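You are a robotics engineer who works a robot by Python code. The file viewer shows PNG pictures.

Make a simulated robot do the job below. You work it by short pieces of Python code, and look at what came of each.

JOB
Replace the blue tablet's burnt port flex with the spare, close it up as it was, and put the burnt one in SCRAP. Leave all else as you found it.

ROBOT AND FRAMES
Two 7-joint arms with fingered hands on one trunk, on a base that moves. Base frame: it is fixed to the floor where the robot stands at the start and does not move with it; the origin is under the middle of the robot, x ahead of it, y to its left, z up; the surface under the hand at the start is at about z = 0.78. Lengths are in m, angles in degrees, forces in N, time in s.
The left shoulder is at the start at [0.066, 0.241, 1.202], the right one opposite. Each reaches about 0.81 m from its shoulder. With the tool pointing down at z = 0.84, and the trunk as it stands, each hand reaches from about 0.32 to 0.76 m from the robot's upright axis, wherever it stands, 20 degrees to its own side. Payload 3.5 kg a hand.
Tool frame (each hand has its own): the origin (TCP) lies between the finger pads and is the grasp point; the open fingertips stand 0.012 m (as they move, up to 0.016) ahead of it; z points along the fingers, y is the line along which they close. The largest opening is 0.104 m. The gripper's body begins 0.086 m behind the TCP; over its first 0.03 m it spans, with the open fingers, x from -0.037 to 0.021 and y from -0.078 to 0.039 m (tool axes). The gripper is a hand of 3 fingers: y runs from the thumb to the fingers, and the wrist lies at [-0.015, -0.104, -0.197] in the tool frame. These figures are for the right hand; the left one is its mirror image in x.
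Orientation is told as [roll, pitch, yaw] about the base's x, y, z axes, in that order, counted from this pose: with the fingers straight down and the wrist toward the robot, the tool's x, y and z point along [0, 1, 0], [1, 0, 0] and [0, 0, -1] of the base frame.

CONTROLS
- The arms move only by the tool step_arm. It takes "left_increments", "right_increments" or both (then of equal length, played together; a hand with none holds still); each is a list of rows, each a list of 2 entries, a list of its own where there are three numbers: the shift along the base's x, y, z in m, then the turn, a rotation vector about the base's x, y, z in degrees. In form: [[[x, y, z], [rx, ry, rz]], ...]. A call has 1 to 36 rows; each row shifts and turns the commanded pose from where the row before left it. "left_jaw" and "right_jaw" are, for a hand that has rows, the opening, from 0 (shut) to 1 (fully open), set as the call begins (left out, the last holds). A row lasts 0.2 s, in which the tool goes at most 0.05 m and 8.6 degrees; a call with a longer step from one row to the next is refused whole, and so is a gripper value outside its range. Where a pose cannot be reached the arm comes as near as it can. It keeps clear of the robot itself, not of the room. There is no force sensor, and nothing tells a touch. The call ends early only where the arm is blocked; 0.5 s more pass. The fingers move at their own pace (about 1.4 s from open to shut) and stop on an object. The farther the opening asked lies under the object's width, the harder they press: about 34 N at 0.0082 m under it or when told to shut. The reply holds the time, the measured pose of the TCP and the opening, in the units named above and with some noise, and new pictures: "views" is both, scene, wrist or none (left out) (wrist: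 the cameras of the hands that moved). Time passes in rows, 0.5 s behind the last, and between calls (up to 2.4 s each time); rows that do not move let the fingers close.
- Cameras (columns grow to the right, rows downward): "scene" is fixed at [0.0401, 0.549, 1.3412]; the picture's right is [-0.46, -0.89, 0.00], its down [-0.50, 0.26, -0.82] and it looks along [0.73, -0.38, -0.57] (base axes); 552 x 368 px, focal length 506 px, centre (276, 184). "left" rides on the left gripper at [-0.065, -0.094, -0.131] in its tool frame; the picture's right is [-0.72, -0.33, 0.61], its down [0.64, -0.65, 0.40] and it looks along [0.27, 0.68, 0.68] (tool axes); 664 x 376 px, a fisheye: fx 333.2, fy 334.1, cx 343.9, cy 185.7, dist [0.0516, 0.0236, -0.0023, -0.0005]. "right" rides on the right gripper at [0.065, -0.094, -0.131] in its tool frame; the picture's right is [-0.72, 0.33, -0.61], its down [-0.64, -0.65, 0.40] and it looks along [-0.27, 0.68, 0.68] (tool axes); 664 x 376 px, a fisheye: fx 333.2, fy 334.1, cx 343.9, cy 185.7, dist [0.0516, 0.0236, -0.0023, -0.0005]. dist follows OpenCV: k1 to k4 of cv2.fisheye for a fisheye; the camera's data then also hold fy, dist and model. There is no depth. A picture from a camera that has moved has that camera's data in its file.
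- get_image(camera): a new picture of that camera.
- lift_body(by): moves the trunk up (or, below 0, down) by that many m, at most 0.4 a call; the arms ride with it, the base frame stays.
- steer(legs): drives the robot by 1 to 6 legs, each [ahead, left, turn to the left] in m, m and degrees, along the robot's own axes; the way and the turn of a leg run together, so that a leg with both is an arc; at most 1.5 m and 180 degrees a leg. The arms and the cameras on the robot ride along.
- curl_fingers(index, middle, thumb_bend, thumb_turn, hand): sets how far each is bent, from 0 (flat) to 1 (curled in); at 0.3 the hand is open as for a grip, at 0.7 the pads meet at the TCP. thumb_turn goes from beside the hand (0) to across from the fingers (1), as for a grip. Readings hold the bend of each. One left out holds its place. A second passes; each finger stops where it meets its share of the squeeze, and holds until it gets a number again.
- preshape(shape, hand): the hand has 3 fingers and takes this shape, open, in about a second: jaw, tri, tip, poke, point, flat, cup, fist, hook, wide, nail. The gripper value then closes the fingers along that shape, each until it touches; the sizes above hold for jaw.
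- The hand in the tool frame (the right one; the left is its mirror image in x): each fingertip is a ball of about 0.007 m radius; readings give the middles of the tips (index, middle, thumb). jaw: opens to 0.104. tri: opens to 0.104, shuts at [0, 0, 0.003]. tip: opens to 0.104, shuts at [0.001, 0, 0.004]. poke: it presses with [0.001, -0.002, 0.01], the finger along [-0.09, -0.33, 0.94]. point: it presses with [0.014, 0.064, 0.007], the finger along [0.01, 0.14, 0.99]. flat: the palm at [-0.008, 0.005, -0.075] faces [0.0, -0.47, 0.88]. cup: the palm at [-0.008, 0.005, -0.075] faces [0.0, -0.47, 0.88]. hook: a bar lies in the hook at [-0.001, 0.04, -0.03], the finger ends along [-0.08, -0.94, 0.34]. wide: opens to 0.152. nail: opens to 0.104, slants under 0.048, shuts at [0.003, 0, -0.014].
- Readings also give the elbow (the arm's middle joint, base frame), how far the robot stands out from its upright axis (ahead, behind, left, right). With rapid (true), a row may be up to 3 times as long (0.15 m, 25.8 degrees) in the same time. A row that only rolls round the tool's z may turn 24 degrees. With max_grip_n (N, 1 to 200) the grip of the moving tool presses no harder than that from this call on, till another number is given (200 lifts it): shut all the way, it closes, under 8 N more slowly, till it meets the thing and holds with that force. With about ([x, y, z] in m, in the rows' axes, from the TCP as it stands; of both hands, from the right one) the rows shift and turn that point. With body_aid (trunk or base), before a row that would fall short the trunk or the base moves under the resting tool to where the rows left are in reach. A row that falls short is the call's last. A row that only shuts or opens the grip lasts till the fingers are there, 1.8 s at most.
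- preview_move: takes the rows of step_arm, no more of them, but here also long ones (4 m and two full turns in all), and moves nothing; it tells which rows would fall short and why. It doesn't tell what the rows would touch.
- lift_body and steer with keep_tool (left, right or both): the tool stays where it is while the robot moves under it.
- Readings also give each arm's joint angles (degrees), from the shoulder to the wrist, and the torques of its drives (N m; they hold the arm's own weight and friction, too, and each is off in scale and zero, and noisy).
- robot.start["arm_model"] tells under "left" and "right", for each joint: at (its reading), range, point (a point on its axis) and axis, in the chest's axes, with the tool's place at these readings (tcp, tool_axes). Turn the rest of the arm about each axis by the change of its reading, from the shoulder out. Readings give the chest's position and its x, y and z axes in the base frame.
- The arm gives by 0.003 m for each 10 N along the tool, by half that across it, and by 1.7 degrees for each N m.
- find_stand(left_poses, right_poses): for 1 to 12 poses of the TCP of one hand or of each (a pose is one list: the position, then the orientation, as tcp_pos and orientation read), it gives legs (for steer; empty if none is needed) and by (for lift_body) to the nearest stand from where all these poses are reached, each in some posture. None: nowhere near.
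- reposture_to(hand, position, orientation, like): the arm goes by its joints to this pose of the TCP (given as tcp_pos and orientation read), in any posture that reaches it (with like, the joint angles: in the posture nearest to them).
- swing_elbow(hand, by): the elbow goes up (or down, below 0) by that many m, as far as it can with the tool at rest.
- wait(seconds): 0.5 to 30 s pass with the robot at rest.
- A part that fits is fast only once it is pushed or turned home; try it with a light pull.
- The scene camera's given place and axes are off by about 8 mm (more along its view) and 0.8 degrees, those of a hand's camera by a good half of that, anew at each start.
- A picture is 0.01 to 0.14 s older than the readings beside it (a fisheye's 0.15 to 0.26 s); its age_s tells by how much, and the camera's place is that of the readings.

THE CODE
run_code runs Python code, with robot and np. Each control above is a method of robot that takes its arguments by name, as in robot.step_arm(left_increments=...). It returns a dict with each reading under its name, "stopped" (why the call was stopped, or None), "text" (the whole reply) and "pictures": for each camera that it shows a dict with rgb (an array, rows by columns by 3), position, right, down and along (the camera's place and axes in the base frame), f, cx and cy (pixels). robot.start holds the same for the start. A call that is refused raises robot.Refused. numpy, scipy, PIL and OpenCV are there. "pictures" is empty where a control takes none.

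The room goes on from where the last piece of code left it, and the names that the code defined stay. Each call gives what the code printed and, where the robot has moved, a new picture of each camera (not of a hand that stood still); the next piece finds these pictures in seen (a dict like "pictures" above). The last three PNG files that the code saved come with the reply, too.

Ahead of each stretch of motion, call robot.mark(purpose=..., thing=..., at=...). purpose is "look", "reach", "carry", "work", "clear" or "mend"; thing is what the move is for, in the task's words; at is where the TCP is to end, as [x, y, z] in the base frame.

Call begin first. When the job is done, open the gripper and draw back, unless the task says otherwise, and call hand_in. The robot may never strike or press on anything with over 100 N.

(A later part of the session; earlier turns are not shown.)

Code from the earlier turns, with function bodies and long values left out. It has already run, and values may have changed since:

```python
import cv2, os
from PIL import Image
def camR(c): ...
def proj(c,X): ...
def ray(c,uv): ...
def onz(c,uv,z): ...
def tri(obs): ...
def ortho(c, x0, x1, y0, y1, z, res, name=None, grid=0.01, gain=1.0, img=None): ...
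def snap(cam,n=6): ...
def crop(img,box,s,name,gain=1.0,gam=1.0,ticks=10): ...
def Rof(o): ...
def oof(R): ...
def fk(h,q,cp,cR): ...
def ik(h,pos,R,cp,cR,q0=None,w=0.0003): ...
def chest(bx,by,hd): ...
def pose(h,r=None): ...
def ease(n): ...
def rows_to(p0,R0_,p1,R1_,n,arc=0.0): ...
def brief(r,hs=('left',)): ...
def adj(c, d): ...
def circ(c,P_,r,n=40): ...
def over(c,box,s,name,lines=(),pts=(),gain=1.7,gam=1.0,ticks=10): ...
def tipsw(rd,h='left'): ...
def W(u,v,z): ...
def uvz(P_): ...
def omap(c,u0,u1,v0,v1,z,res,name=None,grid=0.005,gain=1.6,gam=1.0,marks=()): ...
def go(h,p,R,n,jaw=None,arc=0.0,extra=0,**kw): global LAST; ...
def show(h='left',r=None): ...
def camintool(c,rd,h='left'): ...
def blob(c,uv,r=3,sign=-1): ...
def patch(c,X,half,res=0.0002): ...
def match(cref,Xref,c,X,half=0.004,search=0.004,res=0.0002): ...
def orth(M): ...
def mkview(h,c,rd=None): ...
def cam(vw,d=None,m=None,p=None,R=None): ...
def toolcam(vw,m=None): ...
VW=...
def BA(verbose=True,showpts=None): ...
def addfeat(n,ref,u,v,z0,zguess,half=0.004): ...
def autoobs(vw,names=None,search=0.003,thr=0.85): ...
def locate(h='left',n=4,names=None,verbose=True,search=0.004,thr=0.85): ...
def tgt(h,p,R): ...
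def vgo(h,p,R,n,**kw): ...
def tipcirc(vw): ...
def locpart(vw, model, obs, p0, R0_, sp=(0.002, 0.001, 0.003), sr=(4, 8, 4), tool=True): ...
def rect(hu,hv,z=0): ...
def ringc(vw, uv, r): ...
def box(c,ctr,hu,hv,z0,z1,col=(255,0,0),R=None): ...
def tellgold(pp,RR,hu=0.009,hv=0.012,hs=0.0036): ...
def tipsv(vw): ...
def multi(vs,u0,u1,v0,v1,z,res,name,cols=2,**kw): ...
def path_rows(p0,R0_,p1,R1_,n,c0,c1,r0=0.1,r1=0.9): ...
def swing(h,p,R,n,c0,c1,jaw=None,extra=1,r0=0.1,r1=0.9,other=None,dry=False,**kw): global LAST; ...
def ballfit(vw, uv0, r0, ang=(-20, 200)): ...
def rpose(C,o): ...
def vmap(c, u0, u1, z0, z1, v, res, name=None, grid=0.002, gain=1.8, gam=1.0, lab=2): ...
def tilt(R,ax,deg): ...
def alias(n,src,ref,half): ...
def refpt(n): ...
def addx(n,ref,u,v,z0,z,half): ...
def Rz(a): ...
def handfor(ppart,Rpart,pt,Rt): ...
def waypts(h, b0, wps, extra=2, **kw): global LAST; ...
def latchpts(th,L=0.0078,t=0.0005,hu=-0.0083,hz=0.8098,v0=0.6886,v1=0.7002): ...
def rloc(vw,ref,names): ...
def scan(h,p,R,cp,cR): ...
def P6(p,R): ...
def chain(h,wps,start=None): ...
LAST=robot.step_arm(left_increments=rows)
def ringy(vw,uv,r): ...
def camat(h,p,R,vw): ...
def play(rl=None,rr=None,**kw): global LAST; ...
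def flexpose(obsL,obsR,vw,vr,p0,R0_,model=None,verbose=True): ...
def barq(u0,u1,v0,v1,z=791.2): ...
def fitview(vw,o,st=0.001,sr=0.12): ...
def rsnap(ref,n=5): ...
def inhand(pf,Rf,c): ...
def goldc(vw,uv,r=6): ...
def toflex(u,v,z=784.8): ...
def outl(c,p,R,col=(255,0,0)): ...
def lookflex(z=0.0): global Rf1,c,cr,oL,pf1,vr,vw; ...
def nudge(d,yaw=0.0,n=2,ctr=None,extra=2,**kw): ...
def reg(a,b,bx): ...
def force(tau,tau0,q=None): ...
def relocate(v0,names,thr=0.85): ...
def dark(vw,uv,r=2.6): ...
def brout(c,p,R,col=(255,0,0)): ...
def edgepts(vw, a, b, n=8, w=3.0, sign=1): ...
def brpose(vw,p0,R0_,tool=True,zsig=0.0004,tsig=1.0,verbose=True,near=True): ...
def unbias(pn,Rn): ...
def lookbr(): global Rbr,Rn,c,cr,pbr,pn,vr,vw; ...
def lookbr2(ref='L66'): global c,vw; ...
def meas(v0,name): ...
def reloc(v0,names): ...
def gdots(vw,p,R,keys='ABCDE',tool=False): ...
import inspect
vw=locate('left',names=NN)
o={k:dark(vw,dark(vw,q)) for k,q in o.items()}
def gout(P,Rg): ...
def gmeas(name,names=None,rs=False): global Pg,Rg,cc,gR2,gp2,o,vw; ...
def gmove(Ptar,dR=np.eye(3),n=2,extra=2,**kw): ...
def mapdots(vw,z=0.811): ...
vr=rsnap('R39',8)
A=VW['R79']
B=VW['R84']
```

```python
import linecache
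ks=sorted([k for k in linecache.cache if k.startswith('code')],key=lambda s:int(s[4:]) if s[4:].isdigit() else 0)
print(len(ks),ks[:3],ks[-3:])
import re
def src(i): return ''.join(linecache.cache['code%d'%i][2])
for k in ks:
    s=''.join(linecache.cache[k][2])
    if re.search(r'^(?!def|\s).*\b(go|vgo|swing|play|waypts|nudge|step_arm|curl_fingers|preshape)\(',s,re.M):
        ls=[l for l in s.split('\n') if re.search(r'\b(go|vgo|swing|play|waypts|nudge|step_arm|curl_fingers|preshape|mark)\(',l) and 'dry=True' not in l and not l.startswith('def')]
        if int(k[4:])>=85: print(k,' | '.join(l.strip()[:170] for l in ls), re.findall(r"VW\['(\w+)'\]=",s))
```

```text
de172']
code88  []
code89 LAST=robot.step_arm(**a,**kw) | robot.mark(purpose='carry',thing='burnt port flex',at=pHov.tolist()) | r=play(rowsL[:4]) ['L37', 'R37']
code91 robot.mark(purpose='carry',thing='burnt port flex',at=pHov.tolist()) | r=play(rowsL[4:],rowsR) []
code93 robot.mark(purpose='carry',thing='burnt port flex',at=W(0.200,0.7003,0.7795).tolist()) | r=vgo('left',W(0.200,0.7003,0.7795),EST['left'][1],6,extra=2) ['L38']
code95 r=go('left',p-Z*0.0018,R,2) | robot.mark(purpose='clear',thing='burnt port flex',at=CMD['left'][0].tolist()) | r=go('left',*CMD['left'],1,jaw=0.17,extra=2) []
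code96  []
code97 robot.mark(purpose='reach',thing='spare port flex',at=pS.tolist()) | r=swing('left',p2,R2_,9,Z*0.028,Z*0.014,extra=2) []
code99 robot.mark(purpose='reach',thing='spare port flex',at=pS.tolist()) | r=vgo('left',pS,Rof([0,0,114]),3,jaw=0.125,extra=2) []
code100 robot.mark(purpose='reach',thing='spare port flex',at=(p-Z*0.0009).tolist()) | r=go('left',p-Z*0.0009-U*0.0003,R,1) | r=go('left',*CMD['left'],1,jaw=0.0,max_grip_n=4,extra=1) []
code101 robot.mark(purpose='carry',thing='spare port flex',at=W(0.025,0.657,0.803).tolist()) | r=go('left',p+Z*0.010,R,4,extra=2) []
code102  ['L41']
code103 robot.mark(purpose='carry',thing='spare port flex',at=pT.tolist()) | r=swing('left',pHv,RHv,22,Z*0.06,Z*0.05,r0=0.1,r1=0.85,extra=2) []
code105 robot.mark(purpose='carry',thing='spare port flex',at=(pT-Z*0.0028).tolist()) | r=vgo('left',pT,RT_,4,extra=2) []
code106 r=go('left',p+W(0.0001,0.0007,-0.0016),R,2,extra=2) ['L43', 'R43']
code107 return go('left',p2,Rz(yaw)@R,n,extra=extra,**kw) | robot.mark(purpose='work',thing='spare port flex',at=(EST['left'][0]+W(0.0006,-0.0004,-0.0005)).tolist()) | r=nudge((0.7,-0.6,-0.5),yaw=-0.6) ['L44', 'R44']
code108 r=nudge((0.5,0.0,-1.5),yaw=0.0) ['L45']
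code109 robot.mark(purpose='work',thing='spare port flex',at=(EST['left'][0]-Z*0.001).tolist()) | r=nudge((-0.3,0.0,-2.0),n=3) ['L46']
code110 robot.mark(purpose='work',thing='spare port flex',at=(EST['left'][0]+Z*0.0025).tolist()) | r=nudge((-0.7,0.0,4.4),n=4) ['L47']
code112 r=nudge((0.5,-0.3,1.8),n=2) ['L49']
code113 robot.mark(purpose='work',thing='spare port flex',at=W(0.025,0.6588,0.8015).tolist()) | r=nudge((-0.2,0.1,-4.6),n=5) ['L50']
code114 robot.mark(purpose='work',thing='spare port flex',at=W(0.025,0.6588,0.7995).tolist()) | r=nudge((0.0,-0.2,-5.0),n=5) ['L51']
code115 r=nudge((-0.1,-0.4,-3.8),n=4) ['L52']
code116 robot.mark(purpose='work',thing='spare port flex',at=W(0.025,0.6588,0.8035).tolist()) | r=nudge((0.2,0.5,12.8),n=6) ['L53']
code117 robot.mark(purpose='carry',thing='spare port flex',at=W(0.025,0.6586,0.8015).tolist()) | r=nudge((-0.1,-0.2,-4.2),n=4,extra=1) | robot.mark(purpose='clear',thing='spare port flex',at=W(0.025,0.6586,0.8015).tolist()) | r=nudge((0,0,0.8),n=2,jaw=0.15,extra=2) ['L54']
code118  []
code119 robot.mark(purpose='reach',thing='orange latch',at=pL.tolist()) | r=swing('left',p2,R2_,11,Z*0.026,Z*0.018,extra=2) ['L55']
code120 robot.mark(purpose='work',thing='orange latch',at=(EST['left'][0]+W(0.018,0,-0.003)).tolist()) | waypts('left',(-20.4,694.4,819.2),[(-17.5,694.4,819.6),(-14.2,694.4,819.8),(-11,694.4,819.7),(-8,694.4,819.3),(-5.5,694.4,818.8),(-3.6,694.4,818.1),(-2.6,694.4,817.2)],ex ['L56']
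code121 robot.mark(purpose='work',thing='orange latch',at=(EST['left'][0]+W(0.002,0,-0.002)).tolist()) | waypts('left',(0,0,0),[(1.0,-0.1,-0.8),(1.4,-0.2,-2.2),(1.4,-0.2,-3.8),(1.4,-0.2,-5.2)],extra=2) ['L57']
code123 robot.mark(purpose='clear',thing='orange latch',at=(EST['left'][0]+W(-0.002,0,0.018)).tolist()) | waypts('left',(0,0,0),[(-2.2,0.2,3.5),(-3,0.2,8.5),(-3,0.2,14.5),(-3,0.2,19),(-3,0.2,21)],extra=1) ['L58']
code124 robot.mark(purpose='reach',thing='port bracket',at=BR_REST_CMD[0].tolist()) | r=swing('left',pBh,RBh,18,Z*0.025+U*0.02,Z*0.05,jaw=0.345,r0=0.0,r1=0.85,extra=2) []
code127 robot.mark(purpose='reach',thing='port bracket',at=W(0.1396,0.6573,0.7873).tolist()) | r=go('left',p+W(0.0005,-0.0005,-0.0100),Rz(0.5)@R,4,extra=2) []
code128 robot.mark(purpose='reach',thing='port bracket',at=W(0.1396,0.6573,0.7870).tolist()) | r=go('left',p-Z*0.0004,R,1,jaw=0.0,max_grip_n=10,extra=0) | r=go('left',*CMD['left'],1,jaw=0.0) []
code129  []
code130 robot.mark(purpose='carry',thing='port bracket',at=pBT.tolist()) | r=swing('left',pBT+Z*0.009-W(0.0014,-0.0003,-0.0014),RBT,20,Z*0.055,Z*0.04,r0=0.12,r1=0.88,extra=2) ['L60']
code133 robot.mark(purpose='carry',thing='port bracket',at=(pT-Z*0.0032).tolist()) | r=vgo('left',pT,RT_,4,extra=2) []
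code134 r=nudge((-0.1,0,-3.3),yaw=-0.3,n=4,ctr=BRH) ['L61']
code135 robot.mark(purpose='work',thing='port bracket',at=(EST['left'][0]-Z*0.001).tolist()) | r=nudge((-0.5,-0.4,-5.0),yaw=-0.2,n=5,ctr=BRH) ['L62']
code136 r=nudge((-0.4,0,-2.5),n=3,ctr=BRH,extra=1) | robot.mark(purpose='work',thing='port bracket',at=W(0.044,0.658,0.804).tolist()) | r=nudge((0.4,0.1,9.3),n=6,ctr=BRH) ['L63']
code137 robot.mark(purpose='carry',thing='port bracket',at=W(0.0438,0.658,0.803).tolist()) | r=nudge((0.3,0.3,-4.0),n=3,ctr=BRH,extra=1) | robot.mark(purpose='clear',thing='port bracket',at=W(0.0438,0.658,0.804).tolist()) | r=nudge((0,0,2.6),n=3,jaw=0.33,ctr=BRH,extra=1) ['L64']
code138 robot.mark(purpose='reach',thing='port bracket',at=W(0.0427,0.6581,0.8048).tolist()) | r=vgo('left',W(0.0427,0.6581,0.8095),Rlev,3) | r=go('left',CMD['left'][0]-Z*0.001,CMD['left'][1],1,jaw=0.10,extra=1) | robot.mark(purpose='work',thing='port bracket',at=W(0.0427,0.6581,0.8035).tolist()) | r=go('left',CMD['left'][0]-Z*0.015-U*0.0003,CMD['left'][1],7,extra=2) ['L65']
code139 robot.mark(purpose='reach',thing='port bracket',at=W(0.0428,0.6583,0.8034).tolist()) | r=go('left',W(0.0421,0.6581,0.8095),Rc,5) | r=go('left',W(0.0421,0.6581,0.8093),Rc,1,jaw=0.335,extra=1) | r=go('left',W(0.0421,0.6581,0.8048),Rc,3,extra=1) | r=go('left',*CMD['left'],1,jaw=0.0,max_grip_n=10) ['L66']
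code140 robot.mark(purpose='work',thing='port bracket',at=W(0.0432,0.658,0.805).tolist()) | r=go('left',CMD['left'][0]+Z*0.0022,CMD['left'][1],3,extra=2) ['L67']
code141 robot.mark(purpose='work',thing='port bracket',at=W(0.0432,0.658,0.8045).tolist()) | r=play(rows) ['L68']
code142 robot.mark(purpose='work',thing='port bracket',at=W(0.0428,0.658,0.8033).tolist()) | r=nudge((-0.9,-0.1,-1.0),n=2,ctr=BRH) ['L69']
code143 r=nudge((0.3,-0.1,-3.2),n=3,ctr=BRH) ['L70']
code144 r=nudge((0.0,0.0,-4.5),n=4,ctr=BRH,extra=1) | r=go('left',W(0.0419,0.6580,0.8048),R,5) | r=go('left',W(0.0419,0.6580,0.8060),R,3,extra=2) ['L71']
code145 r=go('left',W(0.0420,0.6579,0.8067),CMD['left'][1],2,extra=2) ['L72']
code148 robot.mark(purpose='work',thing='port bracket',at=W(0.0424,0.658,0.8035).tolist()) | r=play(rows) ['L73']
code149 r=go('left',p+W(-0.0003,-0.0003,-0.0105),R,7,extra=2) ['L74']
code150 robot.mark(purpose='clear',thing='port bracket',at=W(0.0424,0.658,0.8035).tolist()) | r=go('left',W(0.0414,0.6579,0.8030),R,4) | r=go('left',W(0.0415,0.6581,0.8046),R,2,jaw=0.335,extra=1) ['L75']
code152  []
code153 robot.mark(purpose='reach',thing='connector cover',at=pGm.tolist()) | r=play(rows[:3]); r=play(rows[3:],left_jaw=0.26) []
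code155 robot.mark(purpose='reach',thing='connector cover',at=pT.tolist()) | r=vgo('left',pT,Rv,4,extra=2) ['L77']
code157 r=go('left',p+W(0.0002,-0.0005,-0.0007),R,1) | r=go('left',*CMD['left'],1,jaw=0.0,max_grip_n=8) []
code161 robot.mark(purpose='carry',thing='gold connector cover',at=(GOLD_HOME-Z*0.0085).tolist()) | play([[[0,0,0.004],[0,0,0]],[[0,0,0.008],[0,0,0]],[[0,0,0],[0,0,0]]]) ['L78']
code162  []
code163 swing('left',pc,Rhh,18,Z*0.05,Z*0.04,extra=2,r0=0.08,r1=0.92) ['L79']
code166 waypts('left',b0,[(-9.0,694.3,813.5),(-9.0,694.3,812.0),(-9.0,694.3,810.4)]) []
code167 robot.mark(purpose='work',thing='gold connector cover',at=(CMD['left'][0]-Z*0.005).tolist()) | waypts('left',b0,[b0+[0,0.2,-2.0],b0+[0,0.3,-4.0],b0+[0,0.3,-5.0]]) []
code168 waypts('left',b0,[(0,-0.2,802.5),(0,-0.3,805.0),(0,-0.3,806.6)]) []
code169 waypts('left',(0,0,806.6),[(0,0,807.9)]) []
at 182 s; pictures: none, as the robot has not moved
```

```python
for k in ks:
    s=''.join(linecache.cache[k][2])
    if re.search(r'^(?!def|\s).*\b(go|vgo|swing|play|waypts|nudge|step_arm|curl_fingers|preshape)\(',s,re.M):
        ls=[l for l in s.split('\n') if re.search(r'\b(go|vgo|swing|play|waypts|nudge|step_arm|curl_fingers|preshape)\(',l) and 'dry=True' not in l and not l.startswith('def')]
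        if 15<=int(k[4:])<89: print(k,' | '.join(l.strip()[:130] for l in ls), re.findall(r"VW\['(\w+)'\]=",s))
for k,v_ in VW.items():
    rd=v_.get('rd')
    if rd is None or v_['h']!='left': continue
    cc_=cam(v_)
    print(k,rd['time'],'rd',(uvz(np.array(rd['left_tcp_pos']))*1000).round(1),'vis',(uvz(cc_['p'])*1000).round(1),'w',rd['left_gripper_width'],rd['left_joint torques'])
```

```text
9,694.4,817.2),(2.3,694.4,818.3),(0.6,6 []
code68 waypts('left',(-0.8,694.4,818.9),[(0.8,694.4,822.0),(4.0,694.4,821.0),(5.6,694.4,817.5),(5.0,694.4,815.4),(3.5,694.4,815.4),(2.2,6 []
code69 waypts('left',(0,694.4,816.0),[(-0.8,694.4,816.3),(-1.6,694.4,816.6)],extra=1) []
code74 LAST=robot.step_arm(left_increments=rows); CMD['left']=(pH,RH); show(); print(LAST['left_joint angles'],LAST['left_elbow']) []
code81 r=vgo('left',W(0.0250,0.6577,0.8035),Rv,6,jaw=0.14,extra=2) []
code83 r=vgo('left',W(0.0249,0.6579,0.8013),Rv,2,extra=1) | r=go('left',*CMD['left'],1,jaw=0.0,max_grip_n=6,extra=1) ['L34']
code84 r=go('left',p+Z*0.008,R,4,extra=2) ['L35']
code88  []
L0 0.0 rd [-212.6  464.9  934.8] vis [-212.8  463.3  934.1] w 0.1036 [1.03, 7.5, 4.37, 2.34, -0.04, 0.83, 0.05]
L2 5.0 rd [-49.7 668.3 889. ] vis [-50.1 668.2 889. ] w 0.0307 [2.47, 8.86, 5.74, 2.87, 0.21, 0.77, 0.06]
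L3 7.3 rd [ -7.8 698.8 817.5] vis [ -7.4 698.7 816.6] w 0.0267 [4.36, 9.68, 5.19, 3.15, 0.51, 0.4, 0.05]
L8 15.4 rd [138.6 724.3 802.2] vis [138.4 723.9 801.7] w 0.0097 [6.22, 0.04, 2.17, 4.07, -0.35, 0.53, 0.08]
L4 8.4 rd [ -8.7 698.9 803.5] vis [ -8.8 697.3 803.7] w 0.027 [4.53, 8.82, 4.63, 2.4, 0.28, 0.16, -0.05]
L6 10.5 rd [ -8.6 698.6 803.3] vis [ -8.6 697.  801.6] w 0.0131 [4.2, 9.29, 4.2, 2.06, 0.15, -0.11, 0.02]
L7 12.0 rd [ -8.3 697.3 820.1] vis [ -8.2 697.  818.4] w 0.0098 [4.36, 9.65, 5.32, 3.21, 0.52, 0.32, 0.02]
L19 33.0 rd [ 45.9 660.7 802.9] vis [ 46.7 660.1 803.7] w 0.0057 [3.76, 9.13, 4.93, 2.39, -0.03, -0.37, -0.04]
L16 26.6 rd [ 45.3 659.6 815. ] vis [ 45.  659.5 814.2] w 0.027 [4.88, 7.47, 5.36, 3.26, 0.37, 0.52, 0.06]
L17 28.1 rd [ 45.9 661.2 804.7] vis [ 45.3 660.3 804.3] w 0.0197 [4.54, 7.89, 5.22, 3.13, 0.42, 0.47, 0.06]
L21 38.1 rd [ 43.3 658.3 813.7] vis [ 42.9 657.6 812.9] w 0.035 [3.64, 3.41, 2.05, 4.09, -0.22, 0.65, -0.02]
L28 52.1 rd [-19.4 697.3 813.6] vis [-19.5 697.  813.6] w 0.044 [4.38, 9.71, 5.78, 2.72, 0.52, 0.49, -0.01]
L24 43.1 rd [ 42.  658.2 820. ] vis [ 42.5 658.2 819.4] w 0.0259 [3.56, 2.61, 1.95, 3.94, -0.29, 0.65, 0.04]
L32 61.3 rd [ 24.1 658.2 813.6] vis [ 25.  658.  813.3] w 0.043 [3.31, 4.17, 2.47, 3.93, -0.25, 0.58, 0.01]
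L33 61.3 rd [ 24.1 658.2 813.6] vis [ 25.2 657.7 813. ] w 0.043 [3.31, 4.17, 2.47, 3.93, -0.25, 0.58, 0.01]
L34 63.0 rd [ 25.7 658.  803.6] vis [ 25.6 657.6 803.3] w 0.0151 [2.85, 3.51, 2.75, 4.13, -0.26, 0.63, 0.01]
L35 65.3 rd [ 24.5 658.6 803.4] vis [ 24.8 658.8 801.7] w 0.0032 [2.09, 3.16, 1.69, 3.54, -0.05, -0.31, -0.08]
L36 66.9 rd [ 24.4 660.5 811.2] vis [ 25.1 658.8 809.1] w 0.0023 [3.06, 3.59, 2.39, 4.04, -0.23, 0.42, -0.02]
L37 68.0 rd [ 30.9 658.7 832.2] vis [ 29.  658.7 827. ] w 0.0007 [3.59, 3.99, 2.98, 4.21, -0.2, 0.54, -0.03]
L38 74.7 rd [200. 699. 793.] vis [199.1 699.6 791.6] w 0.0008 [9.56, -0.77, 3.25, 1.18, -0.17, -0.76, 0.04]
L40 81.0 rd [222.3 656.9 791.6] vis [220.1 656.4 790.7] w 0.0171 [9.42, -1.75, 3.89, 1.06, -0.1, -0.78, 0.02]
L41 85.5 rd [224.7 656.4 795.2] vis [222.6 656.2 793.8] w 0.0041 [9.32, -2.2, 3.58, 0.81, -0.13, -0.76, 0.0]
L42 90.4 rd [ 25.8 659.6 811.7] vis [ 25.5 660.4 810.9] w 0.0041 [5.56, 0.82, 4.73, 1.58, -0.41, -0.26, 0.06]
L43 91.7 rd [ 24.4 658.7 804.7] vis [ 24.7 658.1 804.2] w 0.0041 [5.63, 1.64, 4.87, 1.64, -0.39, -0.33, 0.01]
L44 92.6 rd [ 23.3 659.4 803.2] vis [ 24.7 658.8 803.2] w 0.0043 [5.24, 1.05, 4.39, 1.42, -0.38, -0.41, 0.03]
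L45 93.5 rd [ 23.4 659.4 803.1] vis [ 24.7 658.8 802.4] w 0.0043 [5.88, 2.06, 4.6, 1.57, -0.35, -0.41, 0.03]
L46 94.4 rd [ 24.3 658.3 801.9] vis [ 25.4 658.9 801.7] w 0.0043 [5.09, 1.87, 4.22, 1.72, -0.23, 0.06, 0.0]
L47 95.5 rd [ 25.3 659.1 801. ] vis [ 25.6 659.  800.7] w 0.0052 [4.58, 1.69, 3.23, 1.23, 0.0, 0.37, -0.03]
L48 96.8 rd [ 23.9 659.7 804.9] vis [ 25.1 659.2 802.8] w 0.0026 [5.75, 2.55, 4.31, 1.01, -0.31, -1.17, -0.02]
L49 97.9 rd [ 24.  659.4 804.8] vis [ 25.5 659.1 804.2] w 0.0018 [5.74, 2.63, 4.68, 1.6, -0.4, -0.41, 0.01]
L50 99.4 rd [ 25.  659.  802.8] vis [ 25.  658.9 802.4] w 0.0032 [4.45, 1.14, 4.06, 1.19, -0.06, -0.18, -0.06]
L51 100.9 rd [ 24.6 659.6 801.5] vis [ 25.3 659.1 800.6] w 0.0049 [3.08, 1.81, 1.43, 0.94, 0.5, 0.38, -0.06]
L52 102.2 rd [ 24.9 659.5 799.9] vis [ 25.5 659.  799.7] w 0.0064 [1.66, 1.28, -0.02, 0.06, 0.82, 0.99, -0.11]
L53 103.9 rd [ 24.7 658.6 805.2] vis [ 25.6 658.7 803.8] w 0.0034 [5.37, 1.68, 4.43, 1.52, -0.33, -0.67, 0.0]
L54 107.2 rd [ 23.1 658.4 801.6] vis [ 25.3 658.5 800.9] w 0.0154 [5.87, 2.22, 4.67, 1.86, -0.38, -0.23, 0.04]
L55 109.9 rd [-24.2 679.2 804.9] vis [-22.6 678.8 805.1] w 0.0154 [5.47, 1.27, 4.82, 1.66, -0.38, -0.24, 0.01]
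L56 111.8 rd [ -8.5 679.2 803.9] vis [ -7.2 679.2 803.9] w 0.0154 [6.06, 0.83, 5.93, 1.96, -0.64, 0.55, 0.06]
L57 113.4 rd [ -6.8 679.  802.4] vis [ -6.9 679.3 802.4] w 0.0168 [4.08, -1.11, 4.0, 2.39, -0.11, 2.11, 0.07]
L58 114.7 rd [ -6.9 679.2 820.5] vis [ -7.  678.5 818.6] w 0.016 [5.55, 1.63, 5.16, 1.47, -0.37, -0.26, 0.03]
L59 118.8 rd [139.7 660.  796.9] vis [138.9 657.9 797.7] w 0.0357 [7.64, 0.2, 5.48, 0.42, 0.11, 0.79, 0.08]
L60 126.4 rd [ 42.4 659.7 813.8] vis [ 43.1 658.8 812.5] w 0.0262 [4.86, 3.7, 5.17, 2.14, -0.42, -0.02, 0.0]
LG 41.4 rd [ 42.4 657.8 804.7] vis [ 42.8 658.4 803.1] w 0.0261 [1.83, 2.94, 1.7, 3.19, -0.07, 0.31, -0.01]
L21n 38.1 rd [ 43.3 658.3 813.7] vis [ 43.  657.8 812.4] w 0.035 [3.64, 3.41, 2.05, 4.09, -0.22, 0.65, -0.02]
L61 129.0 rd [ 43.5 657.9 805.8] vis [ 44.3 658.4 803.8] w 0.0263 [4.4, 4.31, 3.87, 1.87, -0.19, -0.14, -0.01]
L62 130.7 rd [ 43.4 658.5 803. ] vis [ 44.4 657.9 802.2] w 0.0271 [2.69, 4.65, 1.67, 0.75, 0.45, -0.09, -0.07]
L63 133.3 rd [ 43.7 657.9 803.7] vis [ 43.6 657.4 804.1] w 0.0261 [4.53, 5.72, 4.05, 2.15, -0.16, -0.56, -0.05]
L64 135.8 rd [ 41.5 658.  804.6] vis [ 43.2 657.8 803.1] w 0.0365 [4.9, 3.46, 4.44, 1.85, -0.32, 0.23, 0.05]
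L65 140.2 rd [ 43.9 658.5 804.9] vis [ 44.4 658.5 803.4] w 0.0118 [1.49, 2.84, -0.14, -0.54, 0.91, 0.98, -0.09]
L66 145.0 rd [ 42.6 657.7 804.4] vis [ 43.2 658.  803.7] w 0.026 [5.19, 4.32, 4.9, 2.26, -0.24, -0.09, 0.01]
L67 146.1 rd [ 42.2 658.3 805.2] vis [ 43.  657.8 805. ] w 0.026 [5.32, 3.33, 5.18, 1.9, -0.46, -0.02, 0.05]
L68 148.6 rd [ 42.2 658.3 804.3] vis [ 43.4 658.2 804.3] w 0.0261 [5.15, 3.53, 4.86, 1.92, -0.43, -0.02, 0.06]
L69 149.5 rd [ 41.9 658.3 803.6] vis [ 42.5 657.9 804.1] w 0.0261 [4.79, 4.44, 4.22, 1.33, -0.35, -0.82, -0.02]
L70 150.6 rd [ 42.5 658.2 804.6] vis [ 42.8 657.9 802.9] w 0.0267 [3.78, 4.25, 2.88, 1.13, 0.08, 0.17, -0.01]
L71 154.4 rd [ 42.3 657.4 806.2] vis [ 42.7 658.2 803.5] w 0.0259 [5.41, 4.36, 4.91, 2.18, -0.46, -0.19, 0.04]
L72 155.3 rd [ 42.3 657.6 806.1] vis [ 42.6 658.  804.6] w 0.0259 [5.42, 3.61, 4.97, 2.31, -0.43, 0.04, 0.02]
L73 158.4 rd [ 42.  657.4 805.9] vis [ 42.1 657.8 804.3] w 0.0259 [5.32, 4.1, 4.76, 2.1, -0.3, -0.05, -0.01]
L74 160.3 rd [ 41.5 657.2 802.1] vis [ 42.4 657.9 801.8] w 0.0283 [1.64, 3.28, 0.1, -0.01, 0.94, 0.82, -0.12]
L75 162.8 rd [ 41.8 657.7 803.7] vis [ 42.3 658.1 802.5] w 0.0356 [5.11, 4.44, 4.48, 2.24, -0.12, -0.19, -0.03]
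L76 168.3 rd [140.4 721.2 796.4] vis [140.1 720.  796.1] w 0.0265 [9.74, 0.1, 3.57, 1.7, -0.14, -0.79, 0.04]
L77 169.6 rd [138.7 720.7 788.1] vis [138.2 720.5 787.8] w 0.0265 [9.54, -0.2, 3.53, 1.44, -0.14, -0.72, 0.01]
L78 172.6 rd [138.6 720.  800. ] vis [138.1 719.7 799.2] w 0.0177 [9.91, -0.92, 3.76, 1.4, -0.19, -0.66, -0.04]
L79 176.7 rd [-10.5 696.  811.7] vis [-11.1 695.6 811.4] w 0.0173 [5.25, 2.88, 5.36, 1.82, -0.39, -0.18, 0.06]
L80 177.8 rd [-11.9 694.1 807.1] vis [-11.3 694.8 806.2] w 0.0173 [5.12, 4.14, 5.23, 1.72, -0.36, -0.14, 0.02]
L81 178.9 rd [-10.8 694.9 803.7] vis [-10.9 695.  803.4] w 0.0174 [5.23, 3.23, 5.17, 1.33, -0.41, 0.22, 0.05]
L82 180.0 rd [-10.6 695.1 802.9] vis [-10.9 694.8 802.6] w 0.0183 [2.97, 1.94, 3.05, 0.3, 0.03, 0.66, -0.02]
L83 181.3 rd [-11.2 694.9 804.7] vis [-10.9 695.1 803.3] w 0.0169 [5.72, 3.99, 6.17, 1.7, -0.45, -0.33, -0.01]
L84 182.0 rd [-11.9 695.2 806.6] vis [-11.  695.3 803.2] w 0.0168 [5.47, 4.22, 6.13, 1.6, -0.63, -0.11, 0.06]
at 182 s; pictures: none, as the robot has not moved
```

```python
def cr_(k,box,s,g=2.0):
    im=crop(VW[k]['rgb'],box,s,None,gain=g).copy(); cv2.putText(im,k,(30,40),0,0.9,(255,80,80),2); return im
bx=(290,180,420,310)
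Image.fromarray(np.vstack([np.hstack([cr_(k,bx,4) for k in ['L35','L36','L37']]),np.hstack([cr_(k,bx,4) for k in ['L34','L33','L38']])])).save('a.png')
bx=(305,205,425,315)
Image.fromarray(np.vstack([np.hstack([cr_(k,bx,4) for k in ['L47','L48','L49']]),np.hstack([cr_(k,bx,4) for k in ['L52','L53','L54']])])).save('b.png')
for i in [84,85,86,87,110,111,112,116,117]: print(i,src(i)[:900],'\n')
```

```text
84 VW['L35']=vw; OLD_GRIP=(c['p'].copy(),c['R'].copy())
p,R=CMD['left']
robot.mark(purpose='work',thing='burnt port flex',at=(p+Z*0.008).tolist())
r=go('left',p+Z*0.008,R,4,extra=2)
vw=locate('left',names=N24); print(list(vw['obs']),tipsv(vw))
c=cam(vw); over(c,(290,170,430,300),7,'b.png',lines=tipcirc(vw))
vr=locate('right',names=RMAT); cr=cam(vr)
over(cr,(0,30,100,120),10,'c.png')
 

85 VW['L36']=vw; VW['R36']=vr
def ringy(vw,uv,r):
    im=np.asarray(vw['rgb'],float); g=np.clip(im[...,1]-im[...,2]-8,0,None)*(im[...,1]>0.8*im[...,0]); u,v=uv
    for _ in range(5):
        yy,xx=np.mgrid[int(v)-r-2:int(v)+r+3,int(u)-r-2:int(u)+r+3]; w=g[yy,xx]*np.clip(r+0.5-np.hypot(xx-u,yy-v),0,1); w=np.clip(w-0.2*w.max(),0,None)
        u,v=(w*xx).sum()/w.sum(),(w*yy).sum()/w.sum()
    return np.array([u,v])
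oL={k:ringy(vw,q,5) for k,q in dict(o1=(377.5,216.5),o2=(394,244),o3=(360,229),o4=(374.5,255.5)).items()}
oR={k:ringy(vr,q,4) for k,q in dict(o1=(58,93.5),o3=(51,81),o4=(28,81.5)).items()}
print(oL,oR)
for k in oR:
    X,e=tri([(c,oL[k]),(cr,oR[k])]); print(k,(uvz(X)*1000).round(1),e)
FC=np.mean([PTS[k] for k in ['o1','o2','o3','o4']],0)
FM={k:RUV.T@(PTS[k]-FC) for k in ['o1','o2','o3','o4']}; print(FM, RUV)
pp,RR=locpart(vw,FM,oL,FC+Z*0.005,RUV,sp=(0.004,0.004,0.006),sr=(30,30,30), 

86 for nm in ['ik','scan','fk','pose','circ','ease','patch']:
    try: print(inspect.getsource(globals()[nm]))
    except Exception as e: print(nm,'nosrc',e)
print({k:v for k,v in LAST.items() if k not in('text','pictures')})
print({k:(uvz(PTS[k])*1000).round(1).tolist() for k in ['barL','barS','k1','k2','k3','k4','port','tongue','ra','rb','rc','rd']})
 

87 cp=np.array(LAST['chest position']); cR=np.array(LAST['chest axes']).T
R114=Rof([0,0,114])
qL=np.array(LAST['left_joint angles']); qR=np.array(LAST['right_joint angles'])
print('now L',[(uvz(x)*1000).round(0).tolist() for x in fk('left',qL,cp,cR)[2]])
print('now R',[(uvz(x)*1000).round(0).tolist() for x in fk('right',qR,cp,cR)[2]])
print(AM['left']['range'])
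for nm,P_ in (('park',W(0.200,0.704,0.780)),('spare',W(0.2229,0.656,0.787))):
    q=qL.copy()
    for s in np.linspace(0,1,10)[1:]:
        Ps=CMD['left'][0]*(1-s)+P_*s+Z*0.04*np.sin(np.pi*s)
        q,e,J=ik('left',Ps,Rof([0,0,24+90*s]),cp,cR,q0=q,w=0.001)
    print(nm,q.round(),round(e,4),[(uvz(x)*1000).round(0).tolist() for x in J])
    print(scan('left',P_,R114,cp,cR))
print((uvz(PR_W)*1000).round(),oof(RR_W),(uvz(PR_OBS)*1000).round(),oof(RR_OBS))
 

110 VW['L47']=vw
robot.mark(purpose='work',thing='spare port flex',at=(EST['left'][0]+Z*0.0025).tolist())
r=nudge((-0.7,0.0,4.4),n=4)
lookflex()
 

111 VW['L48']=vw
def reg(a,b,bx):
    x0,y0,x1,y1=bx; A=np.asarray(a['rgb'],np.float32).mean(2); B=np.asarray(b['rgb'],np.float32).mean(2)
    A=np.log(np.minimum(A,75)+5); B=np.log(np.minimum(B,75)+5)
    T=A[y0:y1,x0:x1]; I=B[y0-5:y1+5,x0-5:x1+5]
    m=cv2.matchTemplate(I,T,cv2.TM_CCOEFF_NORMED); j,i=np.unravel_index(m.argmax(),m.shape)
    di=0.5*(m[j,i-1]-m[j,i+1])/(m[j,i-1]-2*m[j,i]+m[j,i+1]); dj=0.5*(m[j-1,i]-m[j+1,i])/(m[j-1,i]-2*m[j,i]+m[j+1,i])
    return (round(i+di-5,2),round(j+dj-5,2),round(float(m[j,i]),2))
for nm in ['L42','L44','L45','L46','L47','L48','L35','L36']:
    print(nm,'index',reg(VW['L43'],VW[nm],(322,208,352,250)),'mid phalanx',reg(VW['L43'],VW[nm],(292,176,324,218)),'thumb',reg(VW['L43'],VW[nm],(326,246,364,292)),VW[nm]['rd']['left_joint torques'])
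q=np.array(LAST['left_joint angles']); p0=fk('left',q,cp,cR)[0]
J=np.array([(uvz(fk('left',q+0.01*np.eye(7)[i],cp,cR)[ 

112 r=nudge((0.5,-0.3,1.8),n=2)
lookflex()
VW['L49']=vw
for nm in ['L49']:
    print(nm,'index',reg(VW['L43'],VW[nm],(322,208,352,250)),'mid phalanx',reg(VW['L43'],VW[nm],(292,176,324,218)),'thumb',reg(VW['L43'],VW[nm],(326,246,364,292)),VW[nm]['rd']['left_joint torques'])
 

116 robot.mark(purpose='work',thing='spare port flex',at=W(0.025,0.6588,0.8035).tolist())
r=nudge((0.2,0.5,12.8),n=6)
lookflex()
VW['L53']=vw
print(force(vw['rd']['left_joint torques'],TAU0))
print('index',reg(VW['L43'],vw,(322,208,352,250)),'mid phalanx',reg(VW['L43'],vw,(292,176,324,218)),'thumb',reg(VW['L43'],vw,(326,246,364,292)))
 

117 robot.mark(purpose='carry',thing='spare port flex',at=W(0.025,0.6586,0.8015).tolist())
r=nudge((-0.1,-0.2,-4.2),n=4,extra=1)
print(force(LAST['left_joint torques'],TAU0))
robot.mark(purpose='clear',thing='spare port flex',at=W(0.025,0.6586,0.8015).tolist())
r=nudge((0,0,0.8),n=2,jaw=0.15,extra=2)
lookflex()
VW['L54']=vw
at 182 s; pictures: a.png, b.png
```

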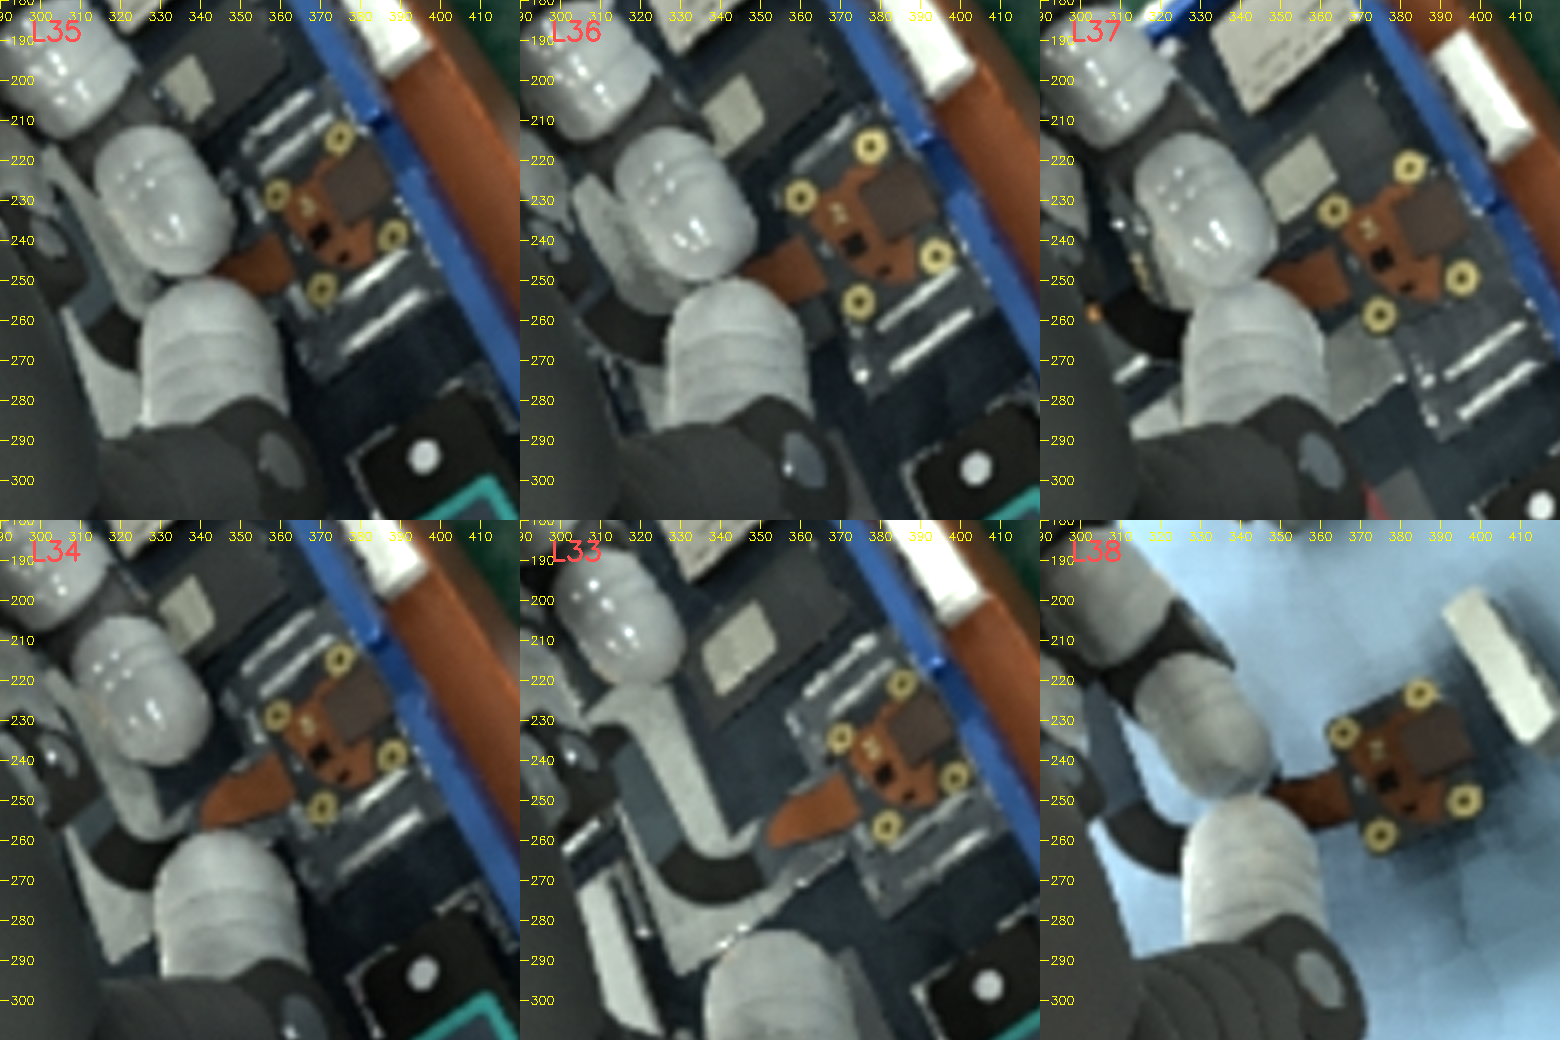

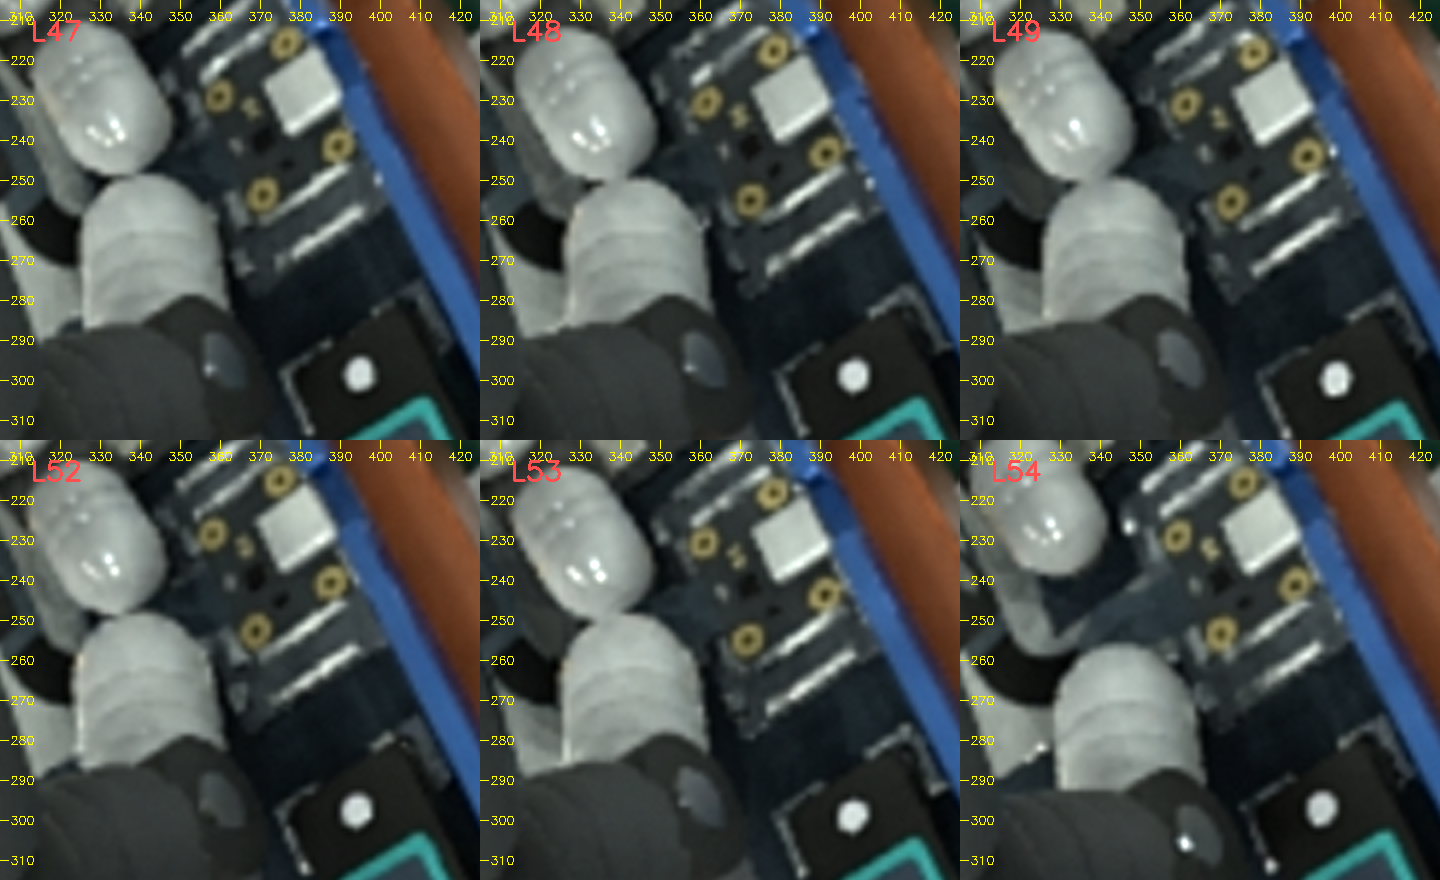

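```python
sc=snap('scene',12)
im=crop(sc['rgb'],(15,0,295,245),5,'a.png',gain=1.4,ticks=1000)
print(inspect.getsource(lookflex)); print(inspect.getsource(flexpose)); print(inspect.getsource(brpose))
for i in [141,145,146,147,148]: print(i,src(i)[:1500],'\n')
```

```text
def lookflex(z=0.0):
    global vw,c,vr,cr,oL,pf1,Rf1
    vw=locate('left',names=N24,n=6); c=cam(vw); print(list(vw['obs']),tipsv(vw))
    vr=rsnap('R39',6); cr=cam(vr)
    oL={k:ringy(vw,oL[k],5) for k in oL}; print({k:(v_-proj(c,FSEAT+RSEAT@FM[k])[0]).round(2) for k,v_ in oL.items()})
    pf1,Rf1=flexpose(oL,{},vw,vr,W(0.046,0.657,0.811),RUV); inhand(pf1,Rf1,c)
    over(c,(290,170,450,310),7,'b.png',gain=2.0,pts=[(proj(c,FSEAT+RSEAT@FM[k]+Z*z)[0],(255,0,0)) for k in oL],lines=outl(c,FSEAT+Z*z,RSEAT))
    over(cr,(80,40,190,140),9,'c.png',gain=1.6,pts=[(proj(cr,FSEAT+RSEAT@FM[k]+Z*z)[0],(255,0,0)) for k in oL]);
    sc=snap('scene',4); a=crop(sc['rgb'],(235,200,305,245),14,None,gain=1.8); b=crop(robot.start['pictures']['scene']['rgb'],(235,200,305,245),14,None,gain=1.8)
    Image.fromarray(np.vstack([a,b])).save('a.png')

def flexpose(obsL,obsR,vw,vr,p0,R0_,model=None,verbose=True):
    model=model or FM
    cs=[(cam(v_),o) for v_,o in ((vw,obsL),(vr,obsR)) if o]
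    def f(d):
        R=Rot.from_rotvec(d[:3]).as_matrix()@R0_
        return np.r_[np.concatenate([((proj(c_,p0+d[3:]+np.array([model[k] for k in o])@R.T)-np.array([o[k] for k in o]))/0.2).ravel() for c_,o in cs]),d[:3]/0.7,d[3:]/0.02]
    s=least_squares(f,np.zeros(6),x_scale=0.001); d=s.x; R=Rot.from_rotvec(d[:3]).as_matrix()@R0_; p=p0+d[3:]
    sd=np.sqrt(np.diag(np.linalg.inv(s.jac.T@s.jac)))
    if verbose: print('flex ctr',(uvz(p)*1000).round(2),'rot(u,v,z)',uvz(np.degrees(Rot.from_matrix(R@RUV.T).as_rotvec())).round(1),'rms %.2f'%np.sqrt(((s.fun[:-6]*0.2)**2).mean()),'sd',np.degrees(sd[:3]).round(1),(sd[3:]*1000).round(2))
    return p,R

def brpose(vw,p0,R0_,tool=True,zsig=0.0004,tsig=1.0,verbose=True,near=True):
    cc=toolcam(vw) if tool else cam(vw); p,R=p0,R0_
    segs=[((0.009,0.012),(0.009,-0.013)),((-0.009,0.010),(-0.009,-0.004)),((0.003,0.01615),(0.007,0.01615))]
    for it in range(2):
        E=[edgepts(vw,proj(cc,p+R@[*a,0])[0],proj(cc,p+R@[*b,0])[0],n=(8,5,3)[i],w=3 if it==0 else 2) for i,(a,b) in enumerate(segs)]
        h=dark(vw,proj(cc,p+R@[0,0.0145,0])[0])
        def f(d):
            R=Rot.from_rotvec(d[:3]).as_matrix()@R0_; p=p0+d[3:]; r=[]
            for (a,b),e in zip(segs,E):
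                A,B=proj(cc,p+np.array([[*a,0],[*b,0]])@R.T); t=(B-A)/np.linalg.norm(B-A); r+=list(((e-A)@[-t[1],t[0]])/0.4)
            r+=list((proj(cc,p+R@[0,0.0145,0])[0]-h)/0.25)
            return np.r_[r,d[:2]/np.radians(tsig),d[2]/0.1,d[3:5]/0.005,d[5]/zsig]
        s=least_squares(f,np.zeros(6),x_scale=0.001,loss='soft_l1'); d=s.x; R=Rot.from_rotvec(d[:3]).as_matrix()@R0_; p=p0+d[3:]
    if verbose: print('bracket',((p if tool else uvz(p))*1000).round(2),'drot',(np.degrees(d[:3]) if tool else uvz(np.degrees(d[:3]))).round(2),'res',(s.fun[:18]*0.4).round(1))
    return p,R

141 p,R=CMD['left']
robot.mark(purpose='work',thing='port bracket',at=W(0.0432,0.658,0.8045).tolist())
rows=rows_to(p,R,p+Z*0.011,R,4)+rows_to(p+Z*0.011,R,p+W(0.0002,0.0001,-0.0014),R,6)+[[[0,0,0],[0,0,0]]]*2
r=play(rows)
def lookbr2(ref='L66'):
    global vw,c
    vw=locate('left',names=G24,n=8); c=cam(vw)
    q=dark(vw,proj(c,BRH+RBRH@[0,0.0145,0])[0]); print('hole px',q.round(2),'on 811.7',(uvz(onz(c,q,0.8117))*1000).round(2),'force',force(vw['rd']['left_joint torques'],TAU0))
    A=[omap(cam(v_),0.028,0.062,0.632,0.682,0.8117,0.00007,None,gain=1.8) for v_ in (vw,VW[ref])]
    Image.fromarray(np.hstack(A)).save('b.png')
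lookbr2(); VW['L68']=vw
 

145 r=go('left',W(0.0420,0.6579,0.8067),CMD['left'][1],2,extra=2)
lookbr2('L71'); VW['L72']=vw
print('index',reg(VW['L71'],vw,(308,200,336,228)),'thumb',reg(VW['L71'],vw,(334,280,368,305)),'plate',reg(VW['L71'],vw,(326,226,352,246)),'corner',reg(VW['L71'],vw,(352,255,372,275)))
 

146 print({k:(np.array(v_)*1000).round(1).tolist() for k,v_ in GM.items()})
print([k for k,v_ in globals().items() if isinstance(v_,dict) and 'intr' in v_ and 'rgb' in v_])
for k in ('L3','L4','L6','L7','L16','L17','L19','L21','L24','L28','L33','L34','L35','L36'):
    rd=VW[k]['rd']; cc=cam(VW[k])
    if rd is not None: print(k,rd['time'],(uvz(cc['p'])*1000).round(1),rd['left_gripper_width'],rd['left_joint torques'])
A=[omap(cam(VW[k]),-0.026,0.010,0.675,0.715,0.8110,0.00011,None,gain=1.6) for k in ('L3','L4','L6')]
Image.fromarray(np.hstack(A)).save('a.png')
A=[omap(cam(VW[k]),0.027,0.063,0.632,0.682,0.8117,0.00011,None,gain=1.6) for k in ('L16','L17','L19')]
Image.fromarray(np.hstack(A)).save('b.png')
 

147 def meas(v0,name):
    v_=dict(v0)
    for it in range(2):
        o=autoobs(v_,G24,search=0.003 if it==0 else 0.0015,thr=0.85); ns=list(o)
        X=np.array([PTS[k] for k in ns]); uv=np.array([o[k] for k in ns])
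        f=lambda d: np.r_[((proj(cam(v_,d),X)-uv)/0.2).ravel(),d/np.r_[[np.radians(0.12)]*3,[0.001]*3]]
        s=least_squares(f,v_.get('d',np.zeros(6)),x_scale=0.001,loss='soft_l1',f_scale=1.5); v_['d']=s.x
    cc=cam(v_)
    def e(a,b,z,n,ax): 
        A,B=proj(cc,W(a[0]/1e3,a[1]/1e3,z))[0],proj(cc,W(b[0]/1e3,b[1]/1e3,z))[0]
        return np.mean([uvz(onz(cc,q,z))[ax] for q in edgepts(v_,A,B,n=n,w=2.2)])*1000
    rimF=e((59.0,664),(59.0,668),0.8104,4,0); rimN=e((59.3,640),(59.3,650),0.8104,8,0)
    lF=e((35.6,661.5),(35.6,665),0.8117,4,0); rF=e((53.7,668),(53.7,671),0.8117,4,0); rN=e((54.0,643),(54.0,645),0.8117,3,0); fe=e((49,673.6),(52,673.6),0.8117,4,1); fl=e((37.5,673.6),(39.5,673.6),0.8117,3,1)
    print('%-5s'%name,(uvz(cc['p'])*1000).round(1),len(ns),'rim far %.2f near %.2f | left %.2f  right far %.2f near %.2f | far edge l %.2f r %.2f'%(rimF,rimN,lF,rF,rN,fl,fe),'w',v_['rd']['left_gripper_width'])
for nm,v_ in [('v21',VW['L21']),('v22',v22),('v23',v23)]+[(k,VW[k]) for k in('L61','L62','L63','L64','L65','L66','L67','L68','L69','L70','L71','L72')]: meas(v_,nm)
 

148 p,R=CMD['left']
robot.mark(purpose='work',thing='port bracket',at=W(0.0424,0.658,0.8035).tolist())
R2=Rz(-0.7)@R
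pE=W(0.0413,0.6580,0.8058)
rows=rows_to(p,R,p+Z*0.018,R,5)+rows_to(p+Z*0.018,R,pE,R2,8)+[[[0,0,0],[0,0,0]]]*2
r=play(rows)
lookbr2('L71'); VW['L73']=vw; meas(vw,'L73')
at 182 s; pictures: a.png
```

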